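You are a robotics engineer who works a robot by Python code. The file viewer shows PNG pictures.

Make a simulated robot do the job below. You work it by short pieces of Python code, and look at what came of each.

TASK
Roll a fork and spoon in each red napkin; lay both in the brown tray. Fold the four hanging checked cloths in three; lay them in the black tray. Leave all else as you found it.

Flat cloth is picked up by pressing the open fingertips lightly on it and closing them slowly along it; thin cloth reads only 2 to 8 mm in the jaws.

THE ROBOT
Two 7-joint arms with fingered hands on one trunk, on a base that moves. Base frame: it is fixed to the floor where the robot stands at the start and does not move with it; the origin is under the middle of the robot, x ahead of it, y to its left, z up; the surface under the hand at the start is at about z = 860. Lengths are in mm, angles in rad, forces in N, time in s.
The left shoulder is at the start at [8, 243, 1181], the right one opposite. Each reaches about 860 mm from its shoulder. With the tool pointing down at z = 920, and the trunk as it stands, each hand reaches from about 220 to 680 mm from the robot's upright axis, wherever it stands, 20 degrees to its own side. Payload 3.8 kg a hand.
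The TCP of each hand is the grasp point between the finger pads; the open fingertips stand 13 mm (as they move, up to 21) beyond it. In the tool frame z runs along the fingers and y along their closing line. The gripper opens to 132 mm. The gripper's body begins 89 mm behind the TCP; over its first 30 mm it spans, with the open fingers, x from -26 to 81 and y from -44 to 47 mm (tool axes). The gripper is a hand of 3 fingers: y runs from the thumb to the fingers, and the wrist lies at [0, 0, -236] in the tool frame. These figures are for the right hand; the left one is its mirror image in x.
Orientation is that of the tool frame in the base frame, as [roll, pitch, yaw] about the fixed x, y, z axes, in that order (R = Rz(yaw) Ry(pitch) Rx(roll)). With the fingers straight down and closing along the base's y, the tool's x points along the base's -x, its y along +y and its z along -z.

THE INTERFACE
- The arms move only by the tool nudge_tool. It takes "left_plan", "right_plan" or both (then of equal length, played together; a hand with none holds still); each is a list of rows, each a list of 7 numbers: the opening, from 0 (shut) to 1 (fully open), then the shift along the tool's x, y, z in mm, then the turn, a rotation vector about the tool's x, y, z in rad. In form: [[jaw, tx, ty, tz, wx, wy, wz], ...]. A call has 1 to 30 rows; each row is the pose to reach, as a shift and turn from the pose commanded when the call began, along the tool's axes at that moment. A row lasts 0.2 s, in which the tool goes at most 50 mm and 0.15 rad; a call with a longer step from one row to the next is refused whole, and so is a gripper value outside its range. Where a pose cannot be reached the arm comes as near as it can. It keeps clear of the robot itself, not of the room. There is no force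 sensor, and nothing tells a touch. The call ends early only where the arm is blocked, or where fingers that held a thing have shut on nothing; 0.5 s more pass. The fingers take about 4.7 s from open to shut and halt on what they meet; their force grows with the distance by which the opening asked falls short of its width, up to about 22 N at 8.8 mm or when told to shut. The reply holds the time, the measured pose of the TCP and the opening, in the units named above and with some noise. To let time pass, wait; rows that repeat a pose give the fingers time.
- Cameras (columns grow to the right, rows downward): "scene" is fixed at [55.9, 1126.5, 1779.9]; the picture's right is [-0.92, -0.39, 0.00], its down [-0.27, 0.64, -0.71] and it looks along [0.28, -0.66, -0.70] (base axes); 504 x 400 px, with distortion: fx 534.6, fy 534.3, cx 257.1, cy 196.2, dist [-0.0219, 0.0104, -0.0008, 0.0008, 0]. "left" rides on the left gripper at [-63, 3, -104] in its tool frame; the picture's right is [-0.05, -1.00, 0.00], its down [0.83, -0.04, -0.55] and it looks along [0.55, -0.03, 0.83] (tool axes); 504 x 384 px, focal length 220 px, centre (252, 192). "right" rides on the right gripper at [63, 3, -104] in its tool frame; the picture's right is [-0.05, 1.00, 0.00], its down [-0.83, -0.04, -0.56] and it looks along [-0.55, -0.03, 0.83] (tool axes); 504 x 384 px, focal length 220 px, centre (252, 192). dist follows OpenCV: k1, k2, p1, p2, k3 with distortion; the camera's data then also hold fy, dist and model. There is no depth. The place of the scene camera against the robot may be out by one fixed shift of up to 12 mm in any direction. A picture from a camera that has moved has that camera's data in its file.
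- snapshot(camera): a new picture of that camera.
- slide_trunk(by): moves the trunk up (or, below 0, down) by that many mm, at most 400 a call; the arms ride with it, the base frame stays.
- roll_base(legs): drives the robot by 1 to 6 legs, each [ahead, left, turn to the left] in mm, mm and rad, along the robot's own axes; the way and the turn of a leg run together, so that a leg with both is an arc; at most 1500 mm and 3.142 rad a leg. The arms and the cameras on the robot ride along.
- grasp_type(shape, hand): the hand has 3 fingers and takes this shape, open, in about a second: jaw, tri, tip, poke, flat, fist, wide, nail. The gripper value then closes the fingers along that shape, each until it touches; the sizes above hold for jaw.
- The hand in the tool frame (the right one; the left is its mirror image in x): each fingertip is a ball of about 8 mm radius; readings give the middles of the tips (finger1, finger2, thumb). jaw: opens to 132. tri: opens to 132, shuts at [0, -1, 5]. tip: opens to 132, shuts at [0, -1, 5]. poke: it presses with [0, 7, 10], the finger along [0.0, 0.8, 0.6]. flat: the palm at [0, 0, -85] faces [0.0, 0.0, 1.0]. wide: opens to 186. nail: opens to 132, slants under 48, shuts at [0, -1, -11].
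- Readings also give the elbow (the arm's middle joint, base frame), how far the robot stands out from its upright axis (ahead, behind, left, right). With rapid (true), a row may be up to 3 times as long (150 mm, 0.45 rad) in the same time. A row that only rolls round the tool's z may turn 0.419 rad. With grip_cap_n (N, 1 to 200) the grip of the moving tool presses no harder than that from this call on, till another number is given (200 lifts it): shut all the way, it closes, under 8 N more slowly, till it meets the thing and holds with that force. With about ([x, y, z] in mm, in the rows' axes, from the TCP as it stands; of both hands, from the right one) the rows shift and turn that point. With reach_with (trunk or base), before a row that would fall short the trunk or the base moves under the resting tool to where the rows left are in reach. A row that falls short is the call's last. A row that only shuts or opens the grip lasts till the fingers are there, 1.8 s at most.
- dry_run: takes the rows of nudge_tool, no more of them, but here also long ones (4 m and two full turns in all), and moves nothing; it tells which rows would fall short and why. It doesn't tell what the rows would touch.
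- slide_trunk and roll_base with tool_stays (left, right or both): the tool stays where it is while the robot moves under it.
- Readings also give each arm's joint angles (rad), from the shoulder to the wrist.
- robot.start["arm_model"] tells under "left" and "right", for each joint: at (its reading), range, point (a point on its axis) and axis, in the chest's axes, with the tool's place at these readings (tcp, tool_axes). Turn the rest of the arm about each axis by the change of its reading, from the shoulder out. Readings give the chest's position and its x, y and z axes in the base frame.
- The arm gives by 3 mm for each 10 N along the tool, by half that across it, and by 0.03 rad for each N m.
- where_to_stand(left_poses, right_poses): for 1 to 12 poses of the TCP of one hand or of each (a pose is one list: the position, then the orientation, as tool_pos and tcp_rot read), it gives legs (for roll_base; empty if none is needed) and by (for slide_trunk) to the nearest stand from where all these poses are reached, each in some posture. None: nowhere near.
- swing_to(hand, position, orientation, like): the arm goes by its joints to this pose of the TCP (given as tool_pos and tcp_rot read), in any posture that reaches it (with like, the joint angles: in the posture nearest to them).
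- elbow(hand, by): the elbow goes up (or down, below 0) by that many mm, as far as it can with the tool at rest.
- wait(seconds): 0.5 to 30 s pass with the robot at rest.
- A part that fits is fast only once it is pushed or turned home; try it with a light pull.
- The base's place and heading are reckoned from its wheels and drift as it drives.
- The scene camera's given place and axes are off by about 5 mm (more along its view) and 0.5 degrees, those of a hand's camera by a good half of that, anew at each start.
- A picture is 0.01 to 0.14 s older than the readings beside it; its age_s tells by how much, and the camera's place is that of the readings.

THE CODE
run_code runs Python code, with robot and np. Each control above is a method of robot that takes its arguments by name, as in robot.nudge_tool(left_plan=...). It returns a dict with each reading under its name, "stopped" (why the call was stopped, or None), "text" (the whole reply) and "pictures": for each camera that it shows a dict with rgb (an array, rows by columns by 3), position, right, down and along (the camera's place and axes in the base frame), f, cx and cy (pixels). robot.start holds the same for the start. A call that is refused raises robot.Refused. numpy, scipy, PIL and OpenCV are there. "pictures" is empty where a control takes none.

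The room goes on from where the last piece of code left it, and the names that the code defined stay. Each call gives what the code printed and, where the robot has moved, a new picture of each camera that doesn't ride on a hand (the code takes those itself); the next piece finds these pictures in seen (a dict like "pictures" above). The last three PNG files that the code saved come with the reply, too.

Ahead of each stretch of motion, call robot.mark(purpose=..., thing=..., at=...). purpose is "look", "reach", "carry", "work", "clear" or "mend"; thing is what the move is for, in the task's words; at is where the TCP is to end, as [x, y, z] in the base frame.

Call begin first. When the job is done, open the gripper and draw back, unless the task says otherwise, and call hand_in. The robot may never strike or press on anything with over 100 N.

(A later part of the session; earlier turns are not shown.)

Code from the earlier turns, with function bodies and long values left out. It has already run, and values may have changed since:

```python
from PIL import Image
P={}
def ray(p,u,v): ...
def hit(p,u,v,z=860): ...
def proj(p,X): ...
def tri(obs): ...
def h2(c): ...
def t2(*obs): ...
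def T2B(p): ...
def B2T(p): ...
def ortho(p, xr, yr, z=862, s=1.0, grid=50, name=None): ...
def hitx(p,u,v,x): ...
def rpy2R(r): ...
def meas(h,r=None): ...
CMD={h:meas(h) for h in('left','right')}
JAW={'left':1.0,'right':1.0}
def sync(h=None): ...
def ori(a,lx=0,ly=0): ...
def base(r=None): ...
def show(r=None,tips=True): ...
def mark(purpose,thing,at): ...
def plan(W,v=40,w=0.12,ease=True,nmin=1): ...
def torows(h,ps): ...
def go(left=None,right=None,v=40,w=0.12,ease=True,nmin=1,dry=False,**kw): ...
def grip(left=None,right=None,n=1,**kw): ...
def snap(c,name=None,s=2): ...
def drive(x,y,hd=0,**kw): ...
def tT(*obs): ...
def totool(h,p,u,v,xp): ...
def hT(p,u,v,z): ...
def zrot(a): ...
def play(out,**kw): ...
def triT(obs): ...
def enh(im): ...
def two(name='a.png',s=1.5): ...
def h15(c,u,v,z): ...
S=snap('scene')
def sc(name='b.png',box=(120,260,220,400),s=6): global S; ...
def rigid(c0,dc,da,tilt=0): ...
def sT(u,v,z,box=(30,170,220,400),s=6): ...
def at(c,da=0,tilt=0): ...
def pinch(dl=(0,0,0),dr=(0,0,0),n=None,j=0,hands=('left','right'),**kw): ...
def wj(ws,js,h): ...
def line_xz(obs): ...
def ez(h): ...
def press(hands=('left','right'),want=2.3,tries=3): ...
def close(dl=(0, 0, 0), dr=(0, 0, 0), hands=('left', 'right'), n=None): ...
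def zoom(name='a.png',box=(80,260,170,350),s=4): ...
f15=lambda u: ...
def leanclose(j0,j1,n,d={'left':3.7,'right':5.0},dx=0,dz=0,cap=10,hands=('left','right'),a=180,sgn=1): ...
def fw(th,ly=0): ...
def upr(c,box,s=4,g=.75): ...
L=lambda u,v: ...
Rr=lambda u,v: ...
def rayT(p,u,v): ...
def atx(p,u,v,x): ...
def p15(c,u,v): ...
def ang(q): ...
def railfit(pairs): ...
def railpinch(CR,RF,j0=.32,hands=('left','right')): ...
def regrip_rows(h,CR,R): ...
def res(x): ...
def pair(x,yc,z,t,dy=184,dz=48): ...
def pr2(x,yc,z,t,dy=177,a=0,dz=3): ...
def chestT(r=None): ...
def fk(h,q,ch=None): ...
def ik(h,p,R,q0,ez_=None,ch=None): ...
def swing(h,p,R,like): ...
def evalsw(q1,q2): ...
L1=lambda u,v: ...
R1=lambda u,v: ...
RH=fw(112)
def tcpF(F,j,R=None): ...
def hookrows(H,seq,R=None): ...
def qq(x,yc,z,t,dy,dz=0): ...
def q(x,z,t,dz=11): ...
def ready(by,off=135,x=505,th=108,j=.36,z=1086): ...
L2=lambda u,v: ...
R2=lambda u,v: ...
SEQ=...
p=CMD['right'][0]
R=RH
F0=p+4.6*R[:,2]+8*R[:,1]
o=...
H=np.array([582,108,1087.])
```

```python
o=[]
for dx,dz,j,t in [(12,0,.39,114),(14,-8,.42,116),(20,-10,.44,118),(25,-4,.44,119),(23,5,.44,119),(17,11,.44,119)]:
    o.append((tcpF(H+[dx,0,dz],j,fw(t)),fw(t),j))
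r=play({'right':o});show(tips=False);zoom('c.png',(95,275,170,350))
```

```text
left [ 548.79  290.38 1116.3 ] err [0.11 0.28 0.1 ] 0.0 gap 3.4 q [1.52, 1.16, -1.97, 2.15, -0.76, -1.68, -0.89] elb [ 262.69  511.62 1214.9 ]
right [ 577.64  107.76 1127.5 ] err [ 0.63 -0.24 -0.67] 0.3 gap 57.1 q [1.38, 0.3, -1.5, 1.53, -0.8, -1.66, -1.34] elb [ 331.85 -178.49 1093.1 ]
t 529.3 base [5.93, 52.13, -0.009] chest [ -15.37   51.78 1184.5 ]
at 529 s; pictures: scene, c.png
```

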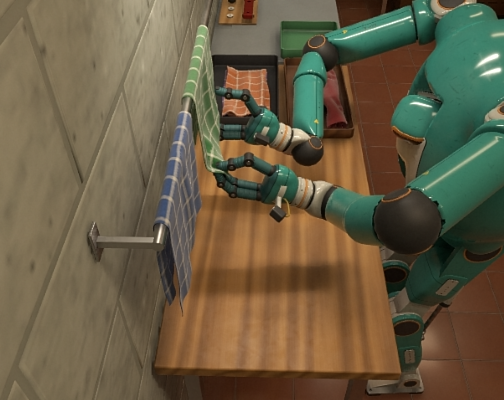

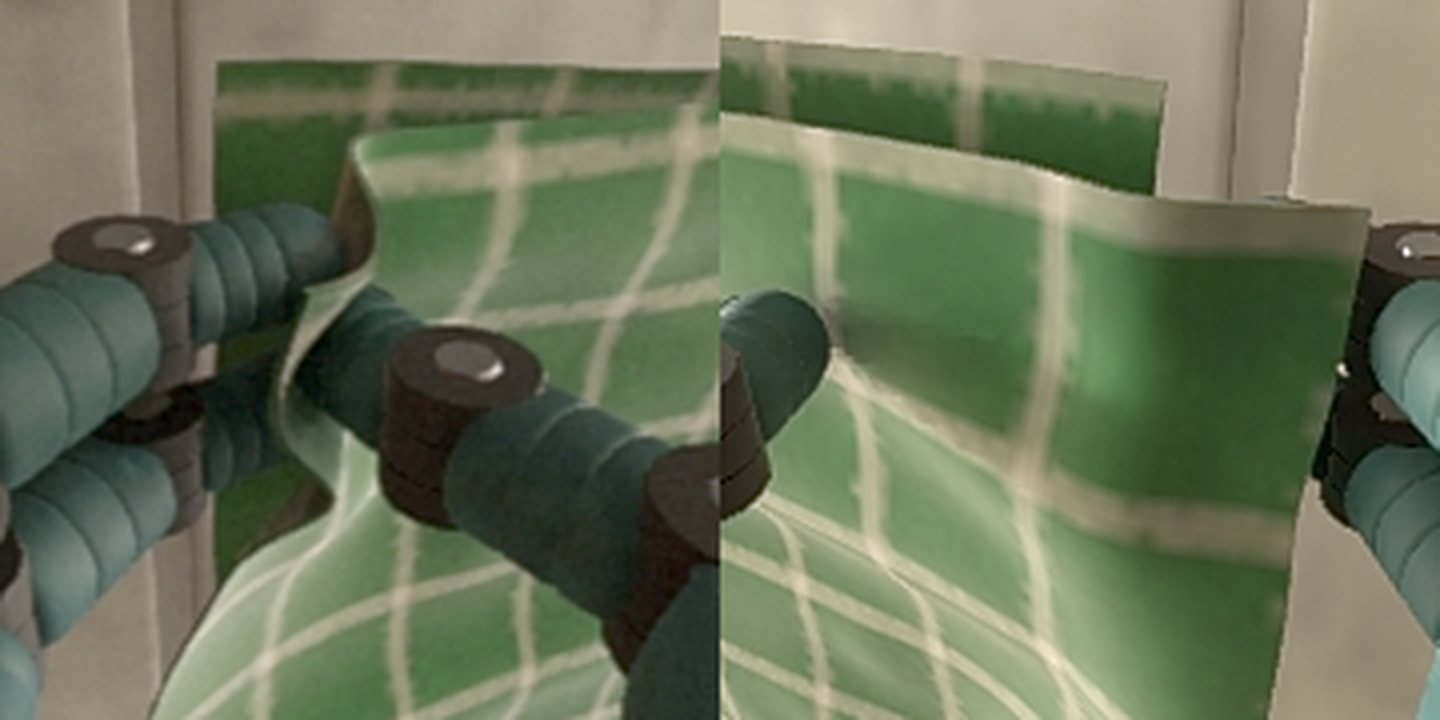

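```python
o=[]
for dx,dz,j,t in [(9,9,.41,118),(1,8,.37,117),(-7,7,.33,116),(-13,7,.29,115),(-17,7,.25,114),(-19,8,.21,113),(-21,9,.17,112),(-22,10,.13,112),(-23,11,.09,112),(-24,12,.05,112),(-25,13,0,112),(-26,14,0,112)]:
    o.append((tcpF(H+[dx,0,dz],j,fw(t)),fw(t),j))
r=play({'right':o});show(tips=False);zoom('c.png',(95,275,170,350));two('a.png')
```

```text
left [ 548.75  290.29 1116.4 ] err [0.07 0.19 0.2 ] 0.0 gap 3.4 q [1.52, 1.16, -1.97, 2.15, -0.76, -1.68, -0.89] elb [ 262.58  511.34 1215.9 ]
right [ 548.88  107.54 1106.3 ] err [ 0.14 -0.46 -0.39] 0.4 gap 0.0 q [1.33, 0.31, -1.48, 1.68, -0.74, -1.71, -1.43] elb [ 327.82 -185.5  1081.1 ]
t 532.6 base [5.93, 52.13, -0.009] chest [ -15.37   51.78 1184.5 ]
at 533 s; pictures: scene, c.png, a.png
```

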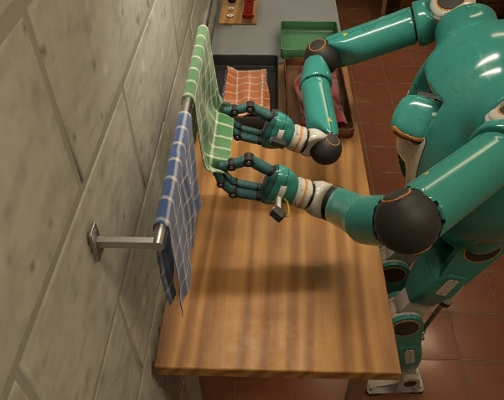

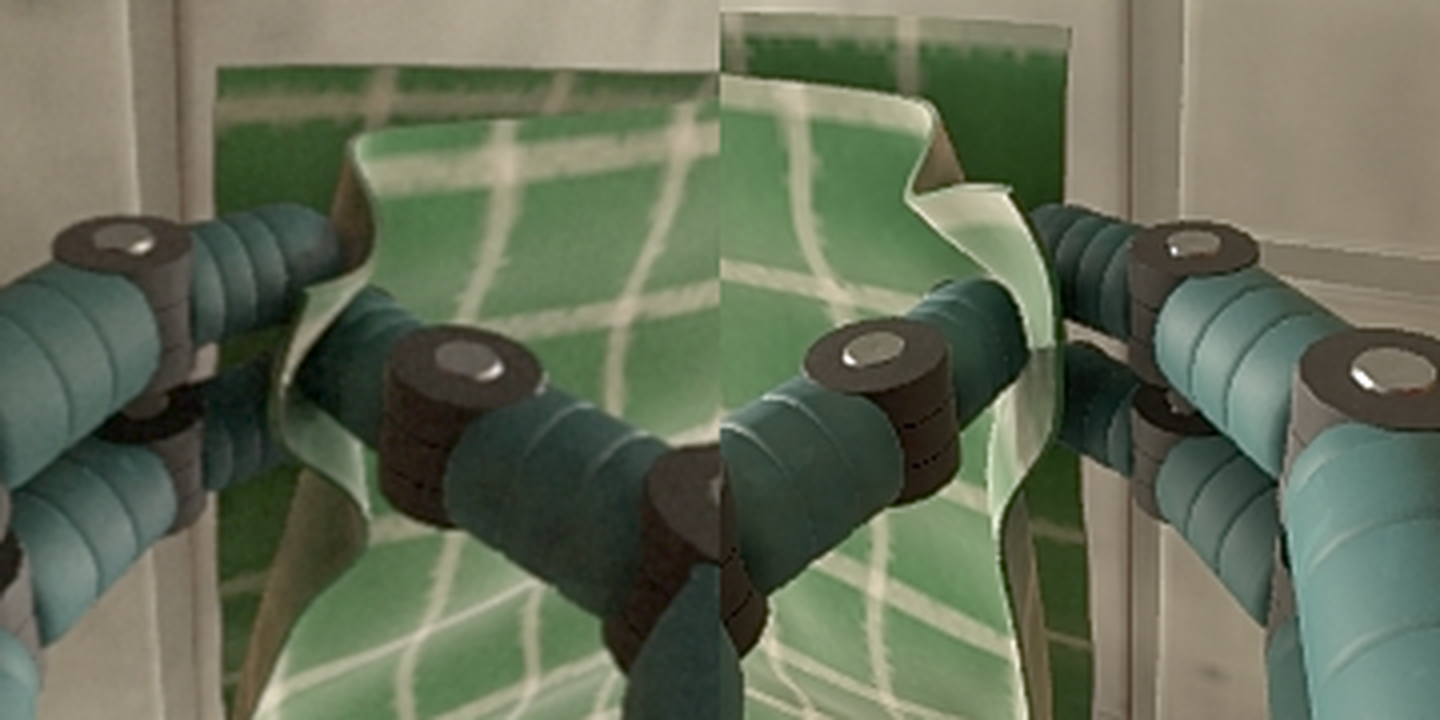

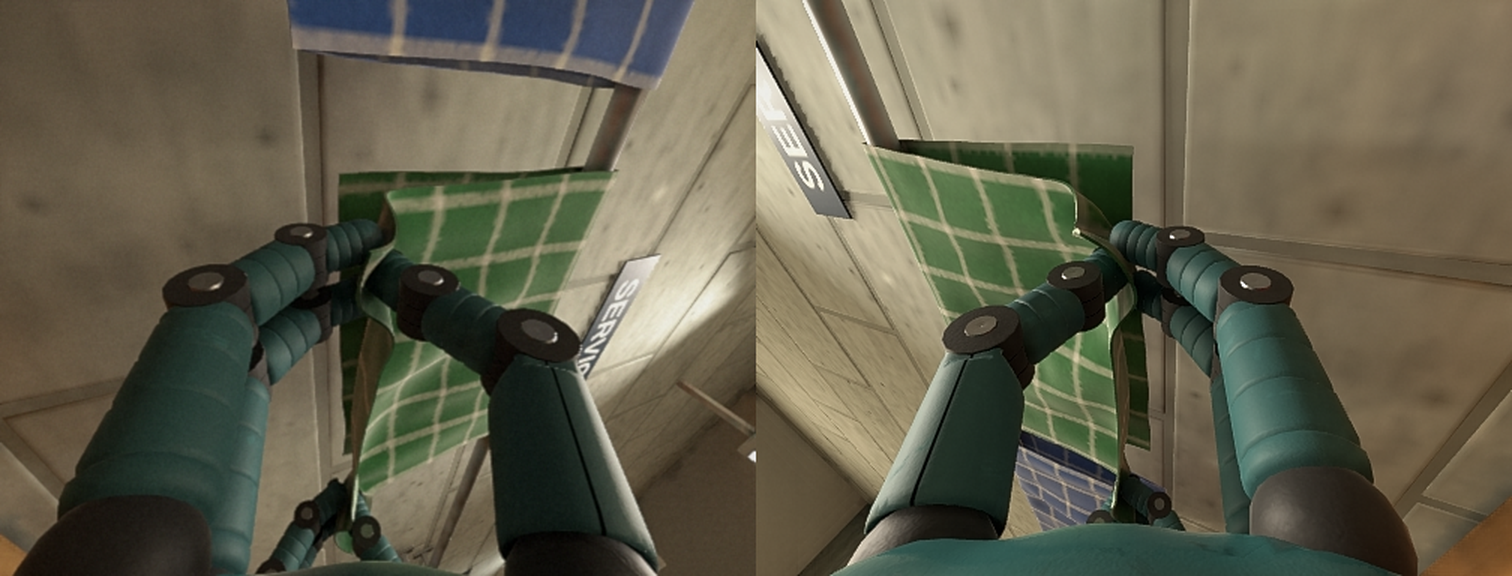

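```python
dyo=185;yco=198.5
mark('carry','green checked cloth',(350,yco,1308))
ws=[qq(545,yco,1165,82,dyo-1,-7),qq(492,yco,1262,50,dyo,-3),qq(422,yco,1303,30,dyo),qq(355,yco,1308,17,dyo)]
ws2=[qq(390,60,1305,24,dyo),qq(450,-99,1290,33,dyo)]
r=go(left=[w[0] for w in ws+ws2],right=[w[1] for w in ws+ws2],dry=True)
if 'every row' in r['text']:
    go(left=[w[0] for w in ws],right=[w[1] for w in ws],v=[22,26,22,16],w=.11)
    show(tips=False);two('a.png');sc('b.png',(0,300,160,420),3)
```

```text
25 rows; every row is in reach
left fingertips at the last pose, as now bent (base frame): [[416.0, 169.0, 1285.0], [426.0, 147.0, 1285.0], [427.0, 160.0, 1292.0]]
right fingertips at the last pose, as now bent (base frame): [[496.0, -25.0, 1285.0], [485.0, -3.0, 1281.0], [498.0, -11.0, 1290.0]]
left [ 357.26  290.04 1310.8 ] err [ 2.26 -0.96  2.8 ] 0.2 gap 1.3 q [2.61, 1.45, -1.67, 1.86, 2.15, -1.73, -2.19] elb [ 125.56  512.52 1420.1 ]
right [ 357.83  104.86 1309.9 ] err [ 2.83 -1.14  1.9 ] 0.3 gap 0.0 q [2.27, 0.53, -0.99, 1.43, 1.86, -1.95, -1.64] elb [ 279.57 -166.38 1408.  ]
t 538.5 base [5.93, 52.13, -0.009] chest [ -16.26   51.7  1185.2 ]
at 539 s; pictures: scene, a.png, b.png
```

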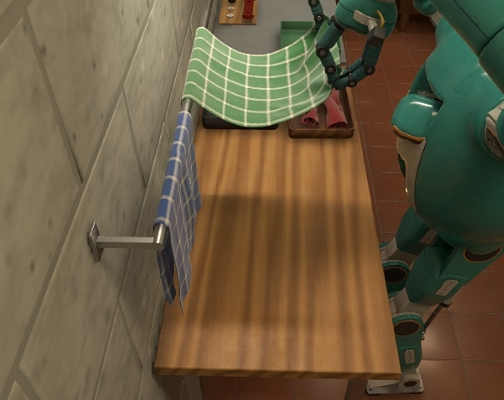

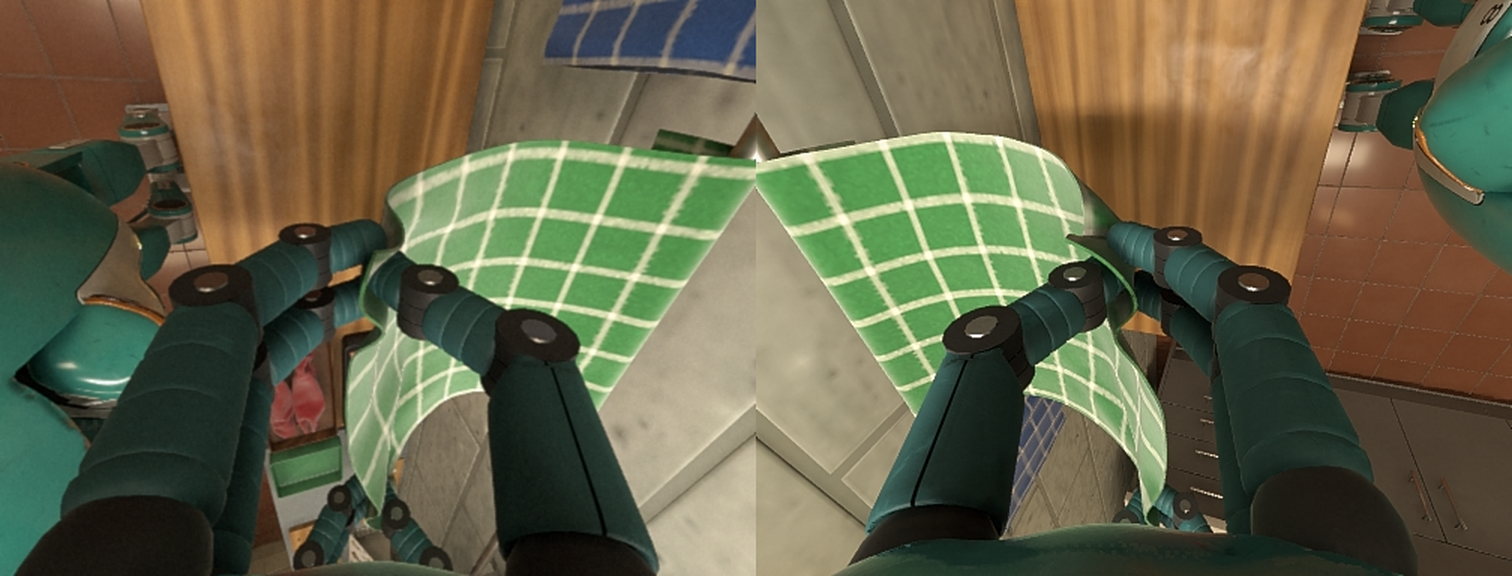

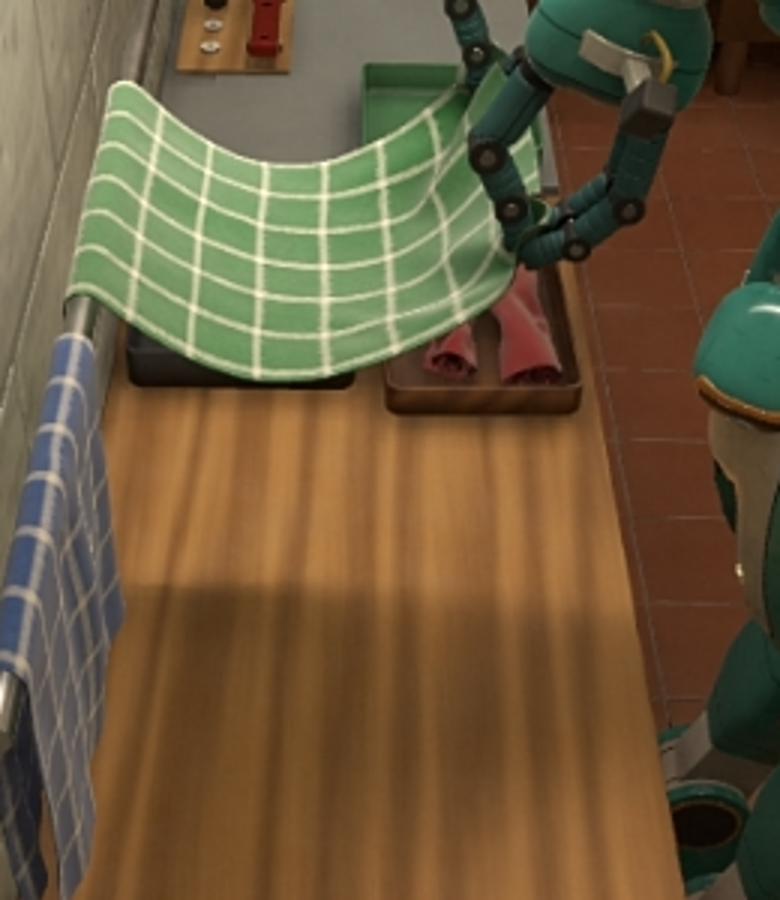

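```python
w=qq(322,yco,1305,12,dyo)
go(left=[w[0]],right=[w[1]],v=12)
show(tips=False);two('a.png');sc('b.png',(0,300,160,420),3)
```

```text
left [ 323.48  290.71 1306.9 ] err [ 1.48 -0.29  1.9 ] 0.2 gap 1.3 q [2.62, 1.47, -1.67, 1.89, 2.25, -1.8, -2.15] elb [ 119.5   515.97 1418.9 ]
right [ 323.44  104.81 1306.9 ] err [ 1.44 -1.19  1.9 ] 0.2 gap 0.0 q [2.32, 0.56, -1.06, 1.46, 2.03, -1.9, -1.58] elb [ 267.83 -171.66 1423.1 ]
t 540.0 base [5.894, 52.037, -0.009] chest [ -17.38   52.13 1185.3 ]
at 541 s; pictures: scene, a.png, b.png
```

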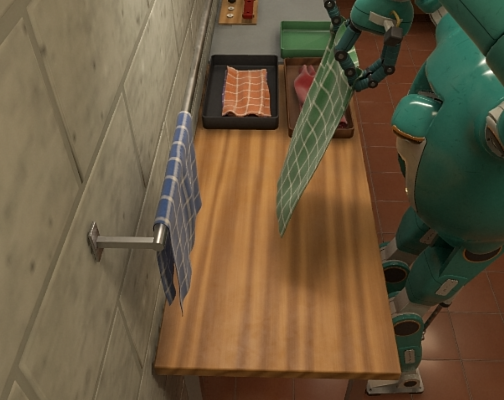

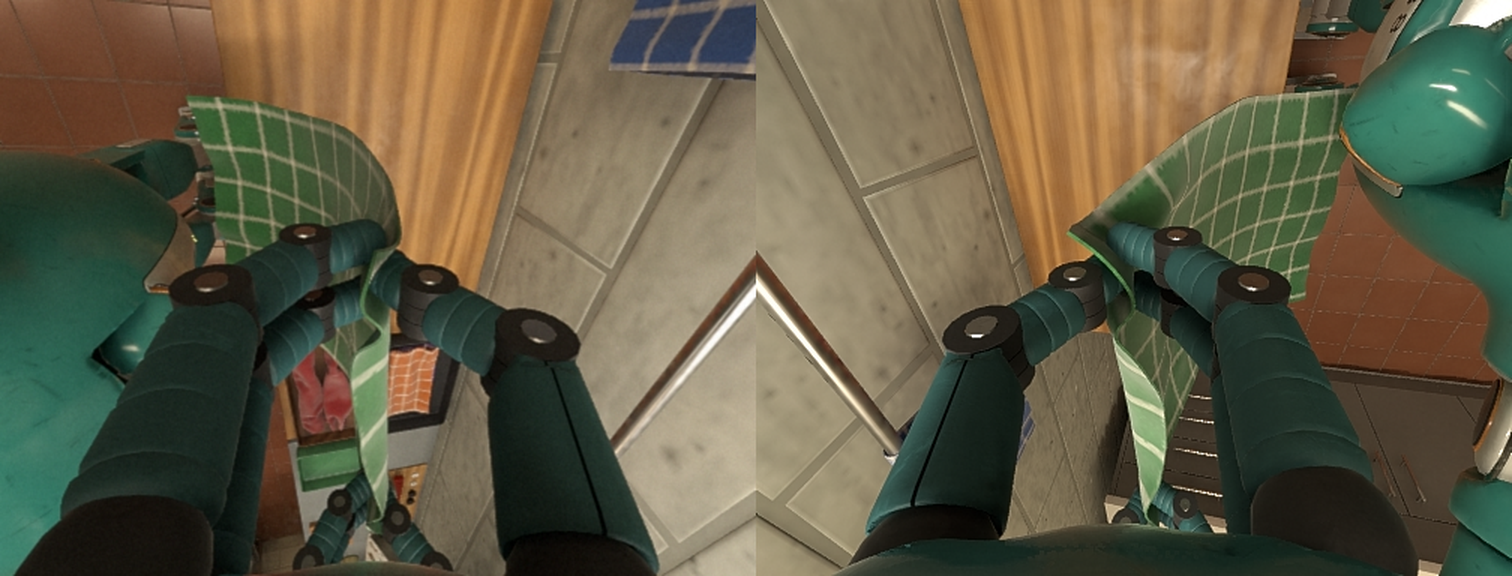

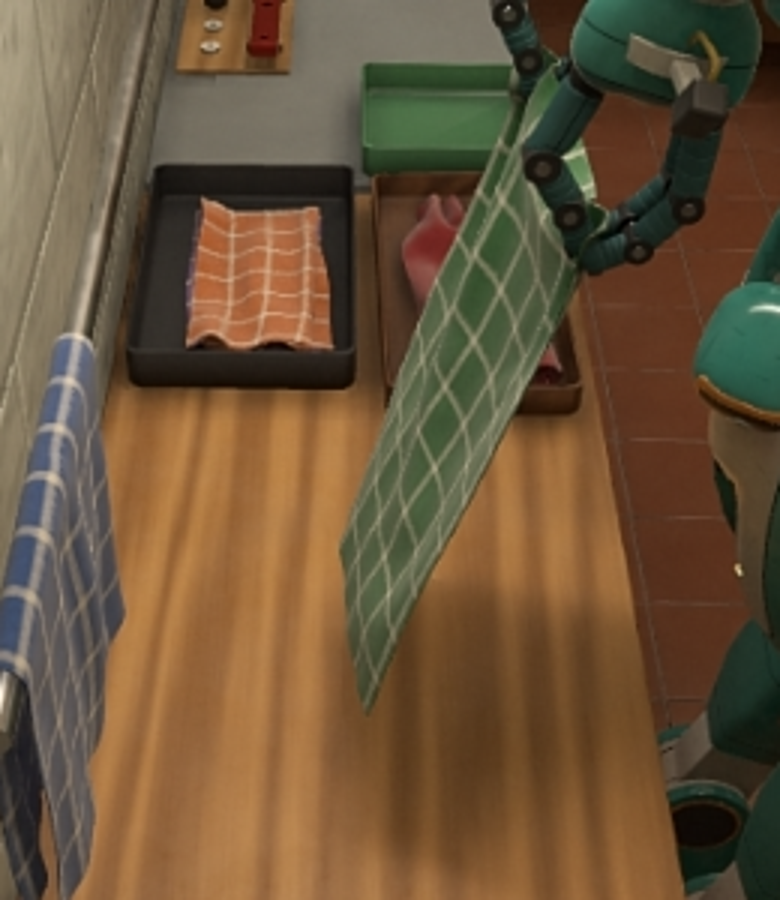

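```python
mark('carry','green checked cloth',(452,-331,1295))
ws=[qq(385,70,1303,22,dyo),qq(450,-82,1297,33,dyo)]
go(left=[w[0] for w in ws],right=[w[1] for w in ws],v=[26,24])
r=drive(2,-198,0);show(tips=False)
```

```text
left [ 448.4 -231.9 1298.6] err [0. 0. 0.] 0.0 gap 1.1 q [2.6, 0.66, -1.69, 1.49, 1.97, -1.4, -1.83] elb [ 210.34   43.13 1476.  ]
right [ 448.43 -417.08 1298.3 ] err [0. 0. 0.] 0.0 gap 0.0 q [2.19, 1.39, -1.26, 1.88, 1.76, -1.63, -2.14] elb [ 177.69 -653.81 1377.  ]
t 547.1 base [-5.228, -192.032, -0.002] chest [ -19.15 -190.55 1184.1 ]
at 547 s; pictures: scene
```

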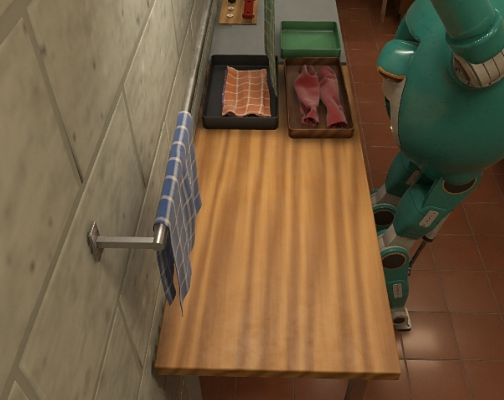

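```python
two('c.png');sc('b.png',(0,140,180,320),6)
Image.fromarray(np.hstack([upr('left',(10,290,90,300),3,.7),upr('right',(10,290,210,420),3,.7)])).save('a.png')
```

```text
at 548 s; pictures: c.png, b.png, a.png
```

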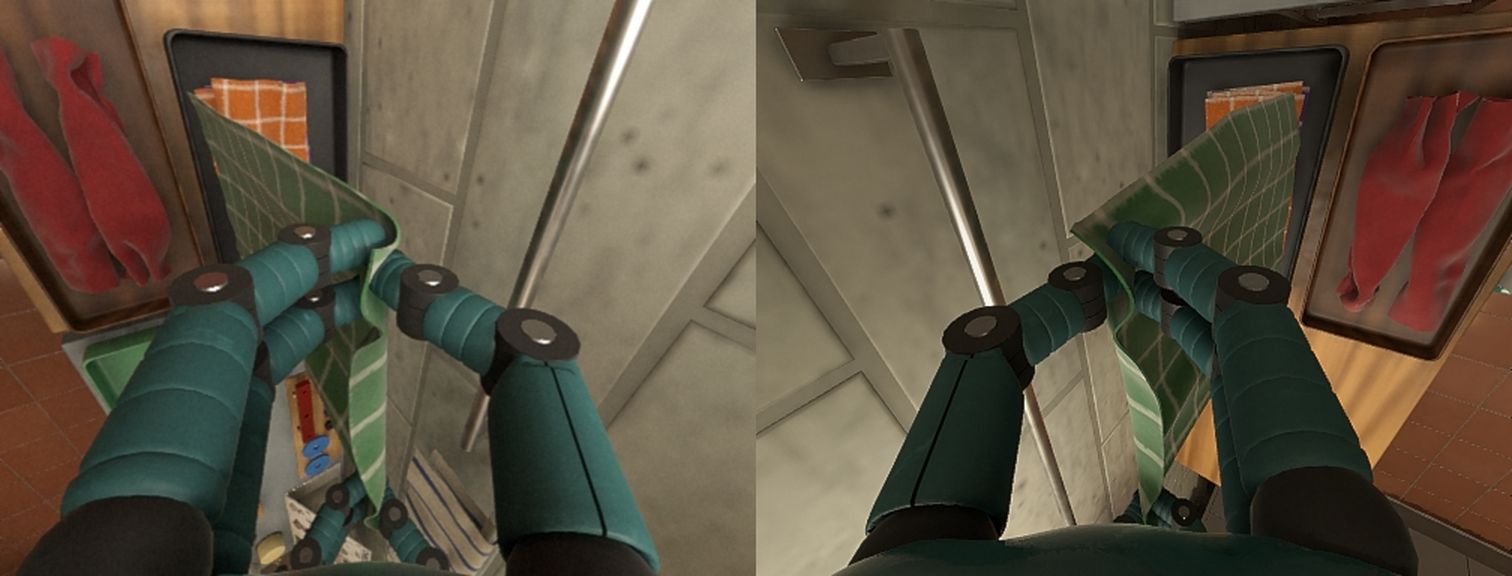

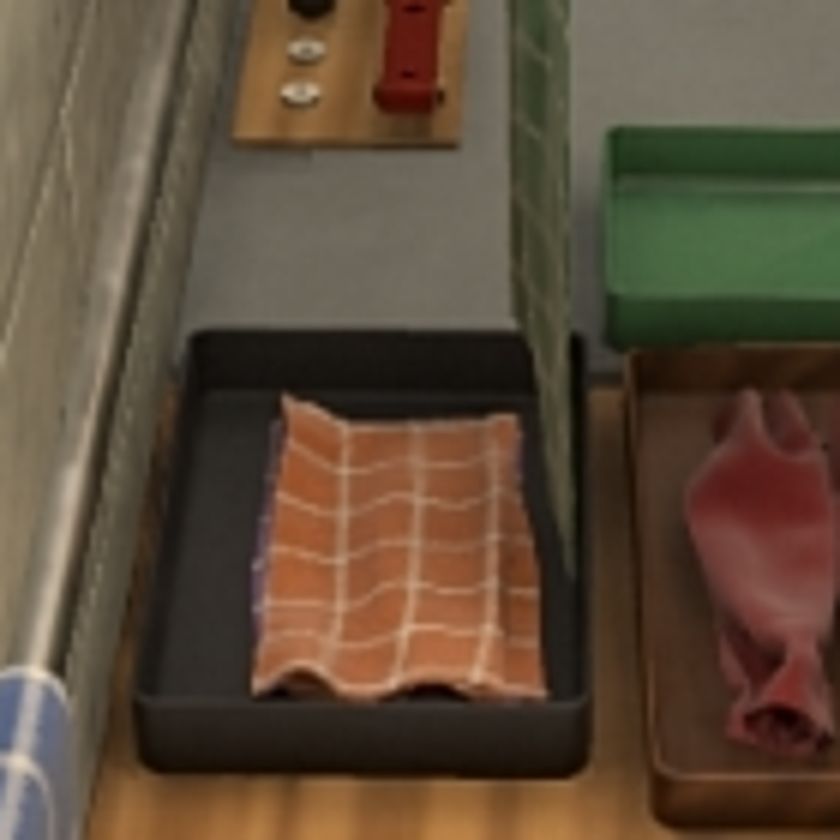

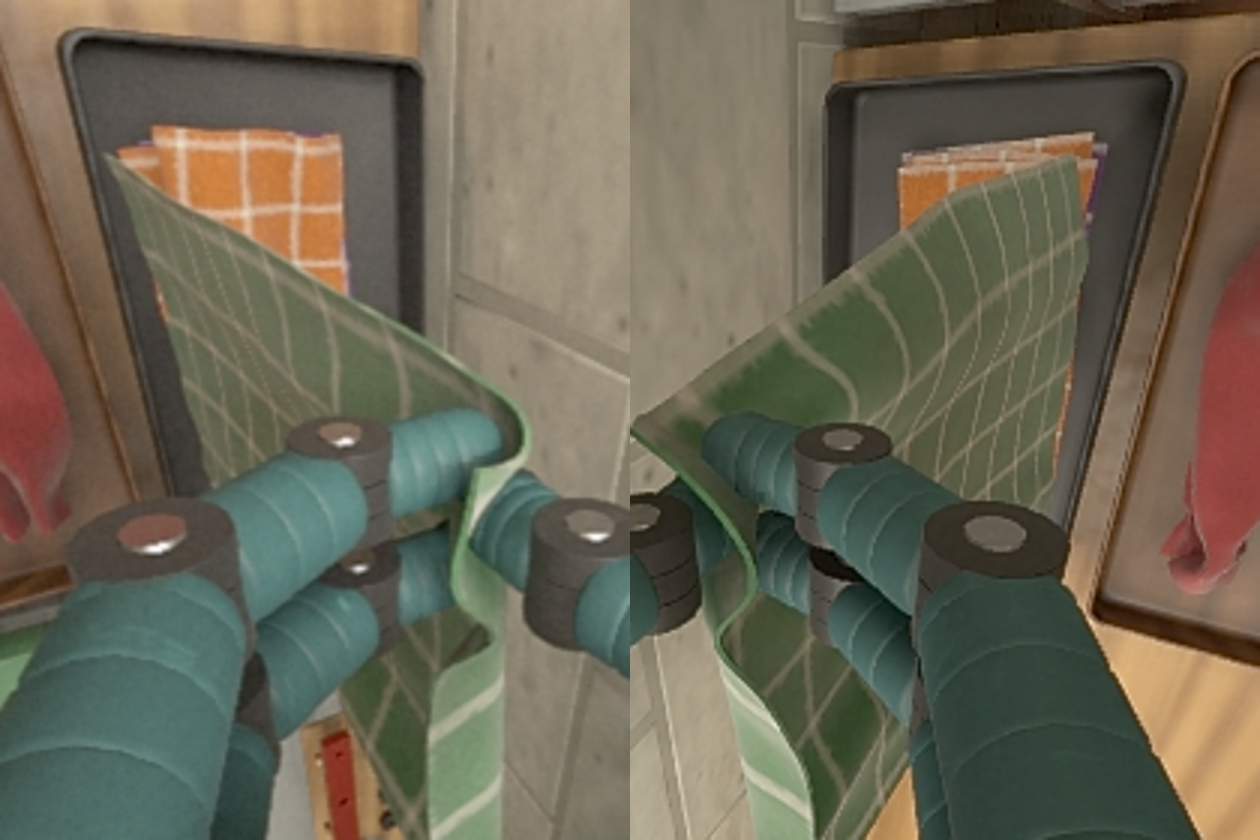

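```python
A=lambda u,v,z:B2T(hit(P['left'],90+u/3,10+v/3,z));Bq=lambda u,v,z:B2T(hit(P['right'],210+(u-630)/3,10+v/3,z))
print('tray',A(58,28,902),A(424,62,902),Bq(824,85,902),Bq(1186,58,902))
print('orange',A(153,126,885),A(340,135,885),A(117,149,868),Bq(900,168,890),Bq(1096,158,888))
oS,dS=rayT(S,180+573/6-.4,583/6-.4);oS=oS+[0,15,0]
oL,dL=rayT(P['left'],90+104/3,10+155/3)
t=np.linalg.lstsq(np.stack([dS,-dL],1),oL-oS,rcond=None)[0];print('botL',oS+t[0]*dS,oL+t[1]*dL)
for z in(920,935): print(z,A(104,155,z),Bq(1074,156,z),A(180,380,z),Bq(1062,400,z))
```

```text
tray [ 435.69 -150.7   902.  ] [ 648.19 -149.51  902.  ] [ 648.45 -489.01  902.  ] [ 435.33 -489.27  902.  ]
orange [ 475.35 -192.63  885.  ] [ 592.97 -193.54  885.  ] [ 455.39 -206.02  868.  ] [ 595.24 -438.85  890.  ] [ 471.31 -443.39  888.  ]
botL [ 447.07 -204.77  941.47] [ 439.27 -204.04  940.53]
920 [ 441.6  -205.54  920.  ] [ 477.9  -446.96  920.  ] [ 456.52 -334.05  920.  ] [ 456.69 -304.64  920.  ]
935 [ 439.89 -204.44  935.  ] [ 475.07 -448.08  935.  ] [ 454.33 -328.8   935.  ] [ 454.55 -310.36  935.  ]
at 548 s; pictures: none, as the robot has not moved
```

```python
mark('work','green checked cloth',(601,-320,1134))
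yc=-319
def q(x,z,t,dz=3,a=0): return pr2(x,yc,z,t,dyo,a,dz)
ws=[q(451,1266,33,3,-5),q(457,1246,33,3,-5),q(476,1235,33,3,-3),q(508,1217,33,3,0)]
go(left=[w[0] for w in ws],right=[w[1] for w in ws],v=[12,8,7,10])
show(tips=False);two('a.png');sc('b.png',(45,135,195,285),10)
```

```text
left [ 505.43 -226.97 1219.7 ] err [-2.57 -0.47  4.2 ] 0.2 gap 1.1 q [2.45, 0.63, -1.76, 1.51, 1.83, -1.24, -1.8] elb [ 249.47   41.86 1440.9 ]
right [ 504.72 -411.86 1222.4 ] err [-3.28 -0.36  3.9 ] 0.4 gap 0.0 q [2.02, 1.33, -1.33, 1.88, 1.6, -1.45, -2.12] elb [ 207.33 -649.43 1350.1 ]
t 552.2 base [-5.281, -192.441, -0.002] chest [ -19.82 -192.   1184.4 ]
at 553 s; pictures: scene, a.png, b.png
```

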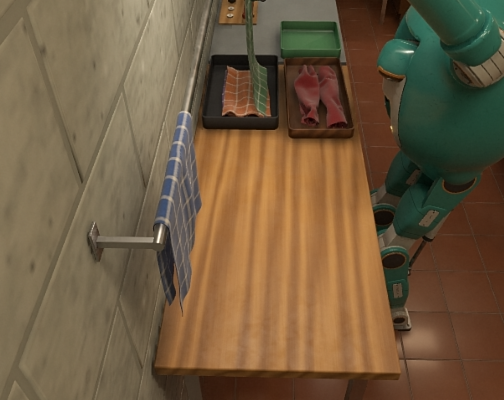

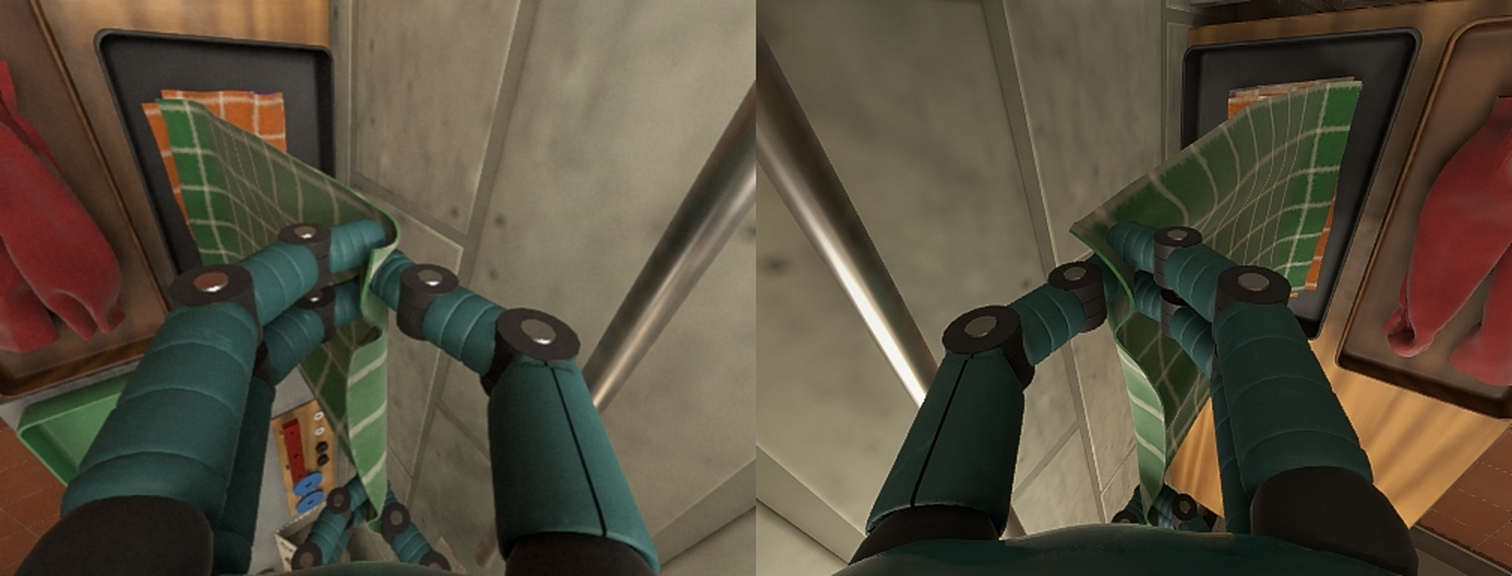

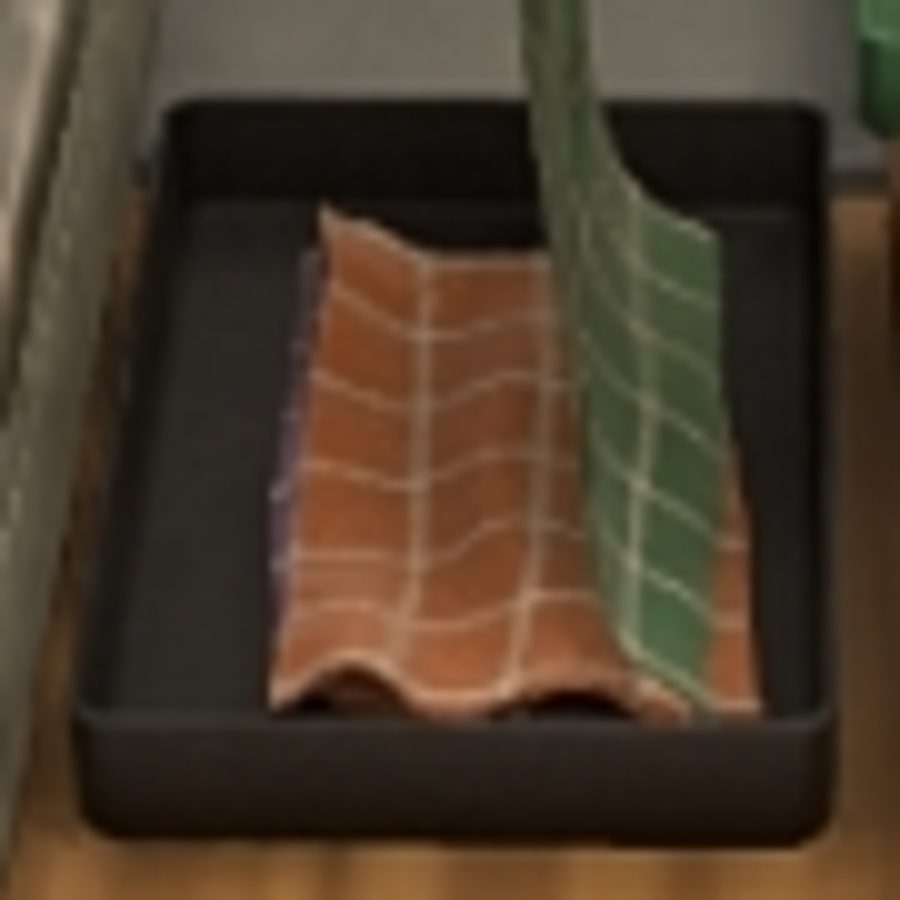

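```python
import inspect
print(SEQ, dyo, yc, JAW)
show()
two('a.png')
sc('b.png',(45,135,195,285),8)
```

```text
[(-42, -30, 0.36), (-22, -27, 0.36), (-5, -22, 0.36), (7, -16, 0.36), (12, -9, 0.36), (12.5, 0, 0.36), (11, 7, 0.36), (5, 7, 0.34), (-3, 7, 0.31), (-11, 8, 0.27), (-17, 9, 0.23), (-19, 10, 0.19), (-20, 11, 0.15), (-21, 12, 0.11), (-22, 13, 0.07), (-23, 14, 0.03), (-24, 15, 0), (-25, 16, 0)] 185 -319 {'left': 0.0, 'right': 0.0}
left [ 505.43 -226.97 1219.7 ] err [-2.57 -0.47  4.2 ] 0.2 gap 1.1 q [2.45, 0.63, -1.76, 1.51, 1.83, -1.24, -1.8] elb [ 249.47   41.86 1440.9 ]
   tips [[-11.2, 5.1, 2.9], [11.6, 3.1, 3.3], [-0.3, -3.7, 1.5]]
right [ 504.72 -411.86 1222.4 ] err [-3.28 -0.36  3.9 ] 0.4 gap 0.0 q [2.02, 1.33, -1.33, 1.88, 1.6, -1.45, -2.12] elb [ 207.33 -649.43 1350.1 ]
   tips [[12.2, 2.7, 5.1], [-11.7, 5.4, 5.3], [-0.2, -5.6, 5.2]]
t 552.2 base [-5.281, -192.441, -0.002] chest [ -19.82 -192.   1184.4 ]
at 553 s; pictures: a.png, b.png
```

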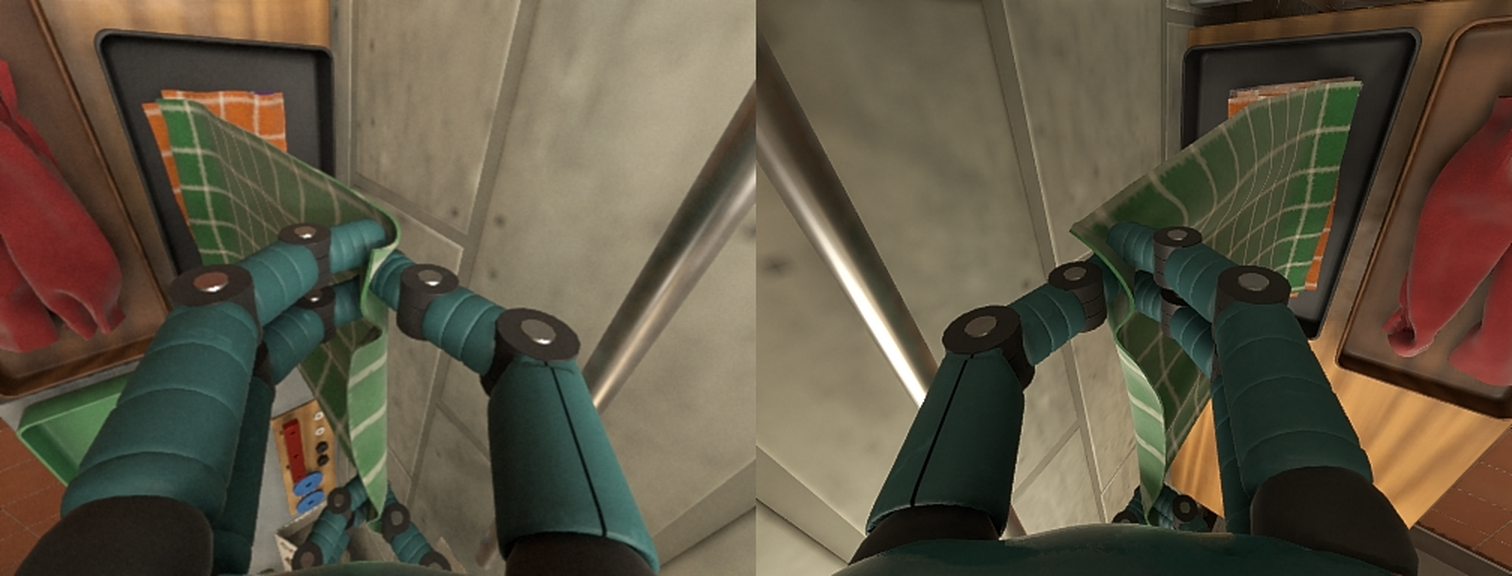

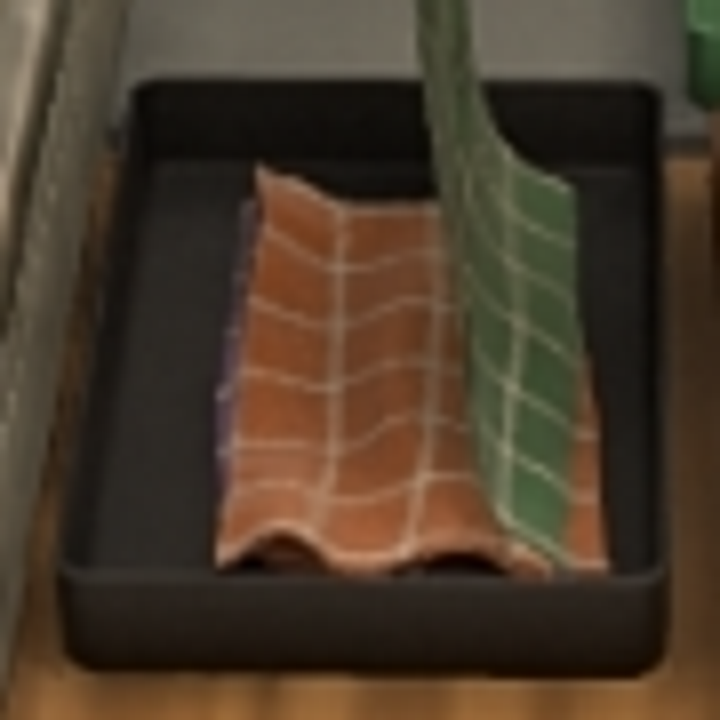

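```python
sync()
mark('work','green checked cloth: fold in three',(601,-319,1134))
W=[q(555,1178,33),q(601,1134,33)]
go(left=[w[0] for w in W],right=[w[1] for w in W],v=16)
show(tips=False);two('a.png');sc('b.png',(45,135,195,285),8)
```

```text
left [ 601.37 -227.19 1132.8 ] err [ 0.37 -0.69  0.3 ] 0.2 gap 1.1 q [2.24, 0.49, -1.82, 1.25, 1.73, -1.11, -1.93] elb [ 301.29   15.11 1373.2 ]
right [ 601.66 -412.25 1135.5 ] err [ 0.66 -0.75  0.  ] 0.4 gap 0.0 q [1.86, 1.16, -1.43, 1.64, 1.45, -1.24, -2.2] elb [ 259.17 -621.3  1311.  ]
t 555.4 base [-5.281, -192.441, -0.002] chest [ -18.56 -192.07 1183.6 ]
at 556 s; pictures: scene, a.png, b.png
```

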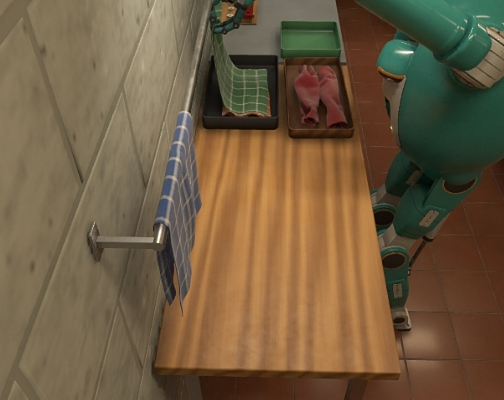

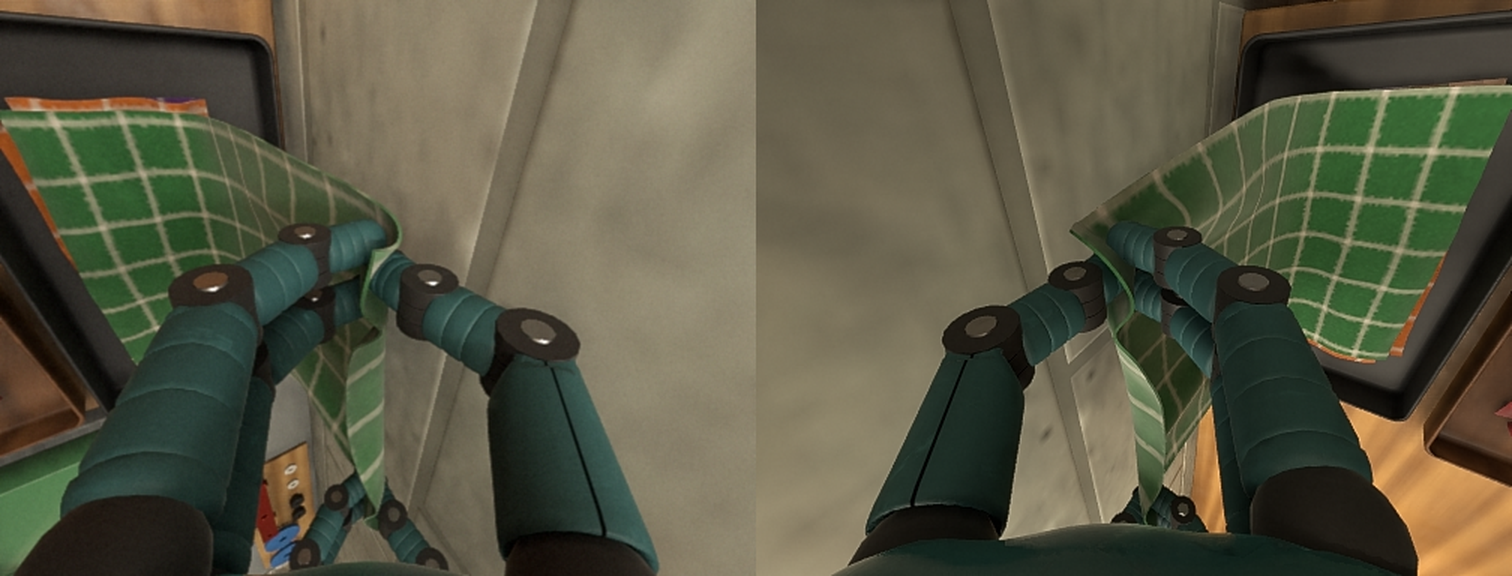

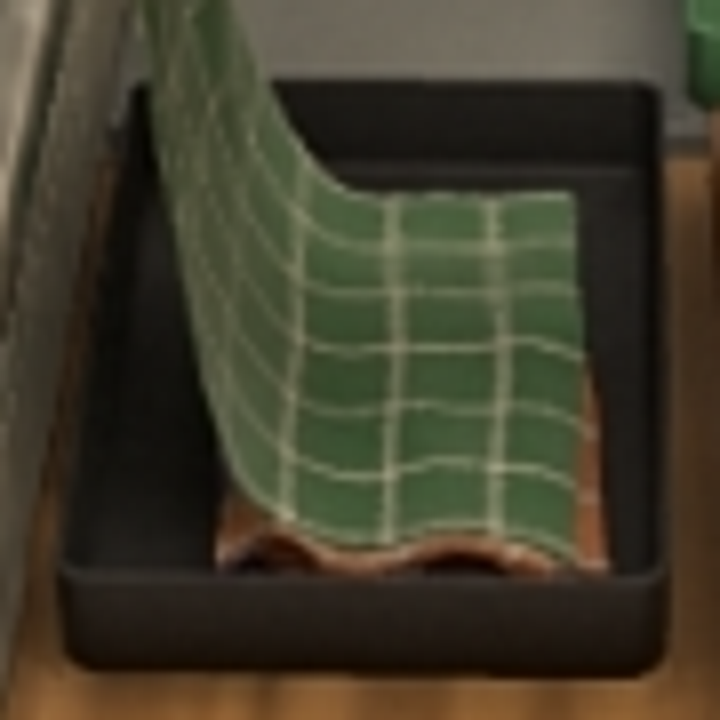

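```python
W=[q(580,1127,32),q(550,1102,29),q(515,1062,25)]
go(left=[w[0] for w in W],right=[w[1] for w in W],v=16)
show(tips=False);two('a.png');sc('b.png',(45,135,195,285),8)
```

```text
left [ 515.46 -226.6  1061.  ] err [ 0.46 -0.1   0.5 ] 0.2 gap 1.1 q [2.23, 0.54, -1.86, 1.57, 1.73, -1.06, -1.7] elb [ 298.89   31.19 1376.  ]
right [ 514.99 -411.69 1063.7 ] err [-0.01 -0.19  0.2 ] 0.1 gap 0.0 q [1.77, 1.26, -1.44, 1.94, 1.46, -1.27, -2.04] elb [ 237.71 -651.66 1296.  ]
t 558.3 base [-5.281, -192.441, -0.002] chest [ -19.32 -192.09 1184.1 ]
at 559 s; pictures: scene, a.png, b.png
```

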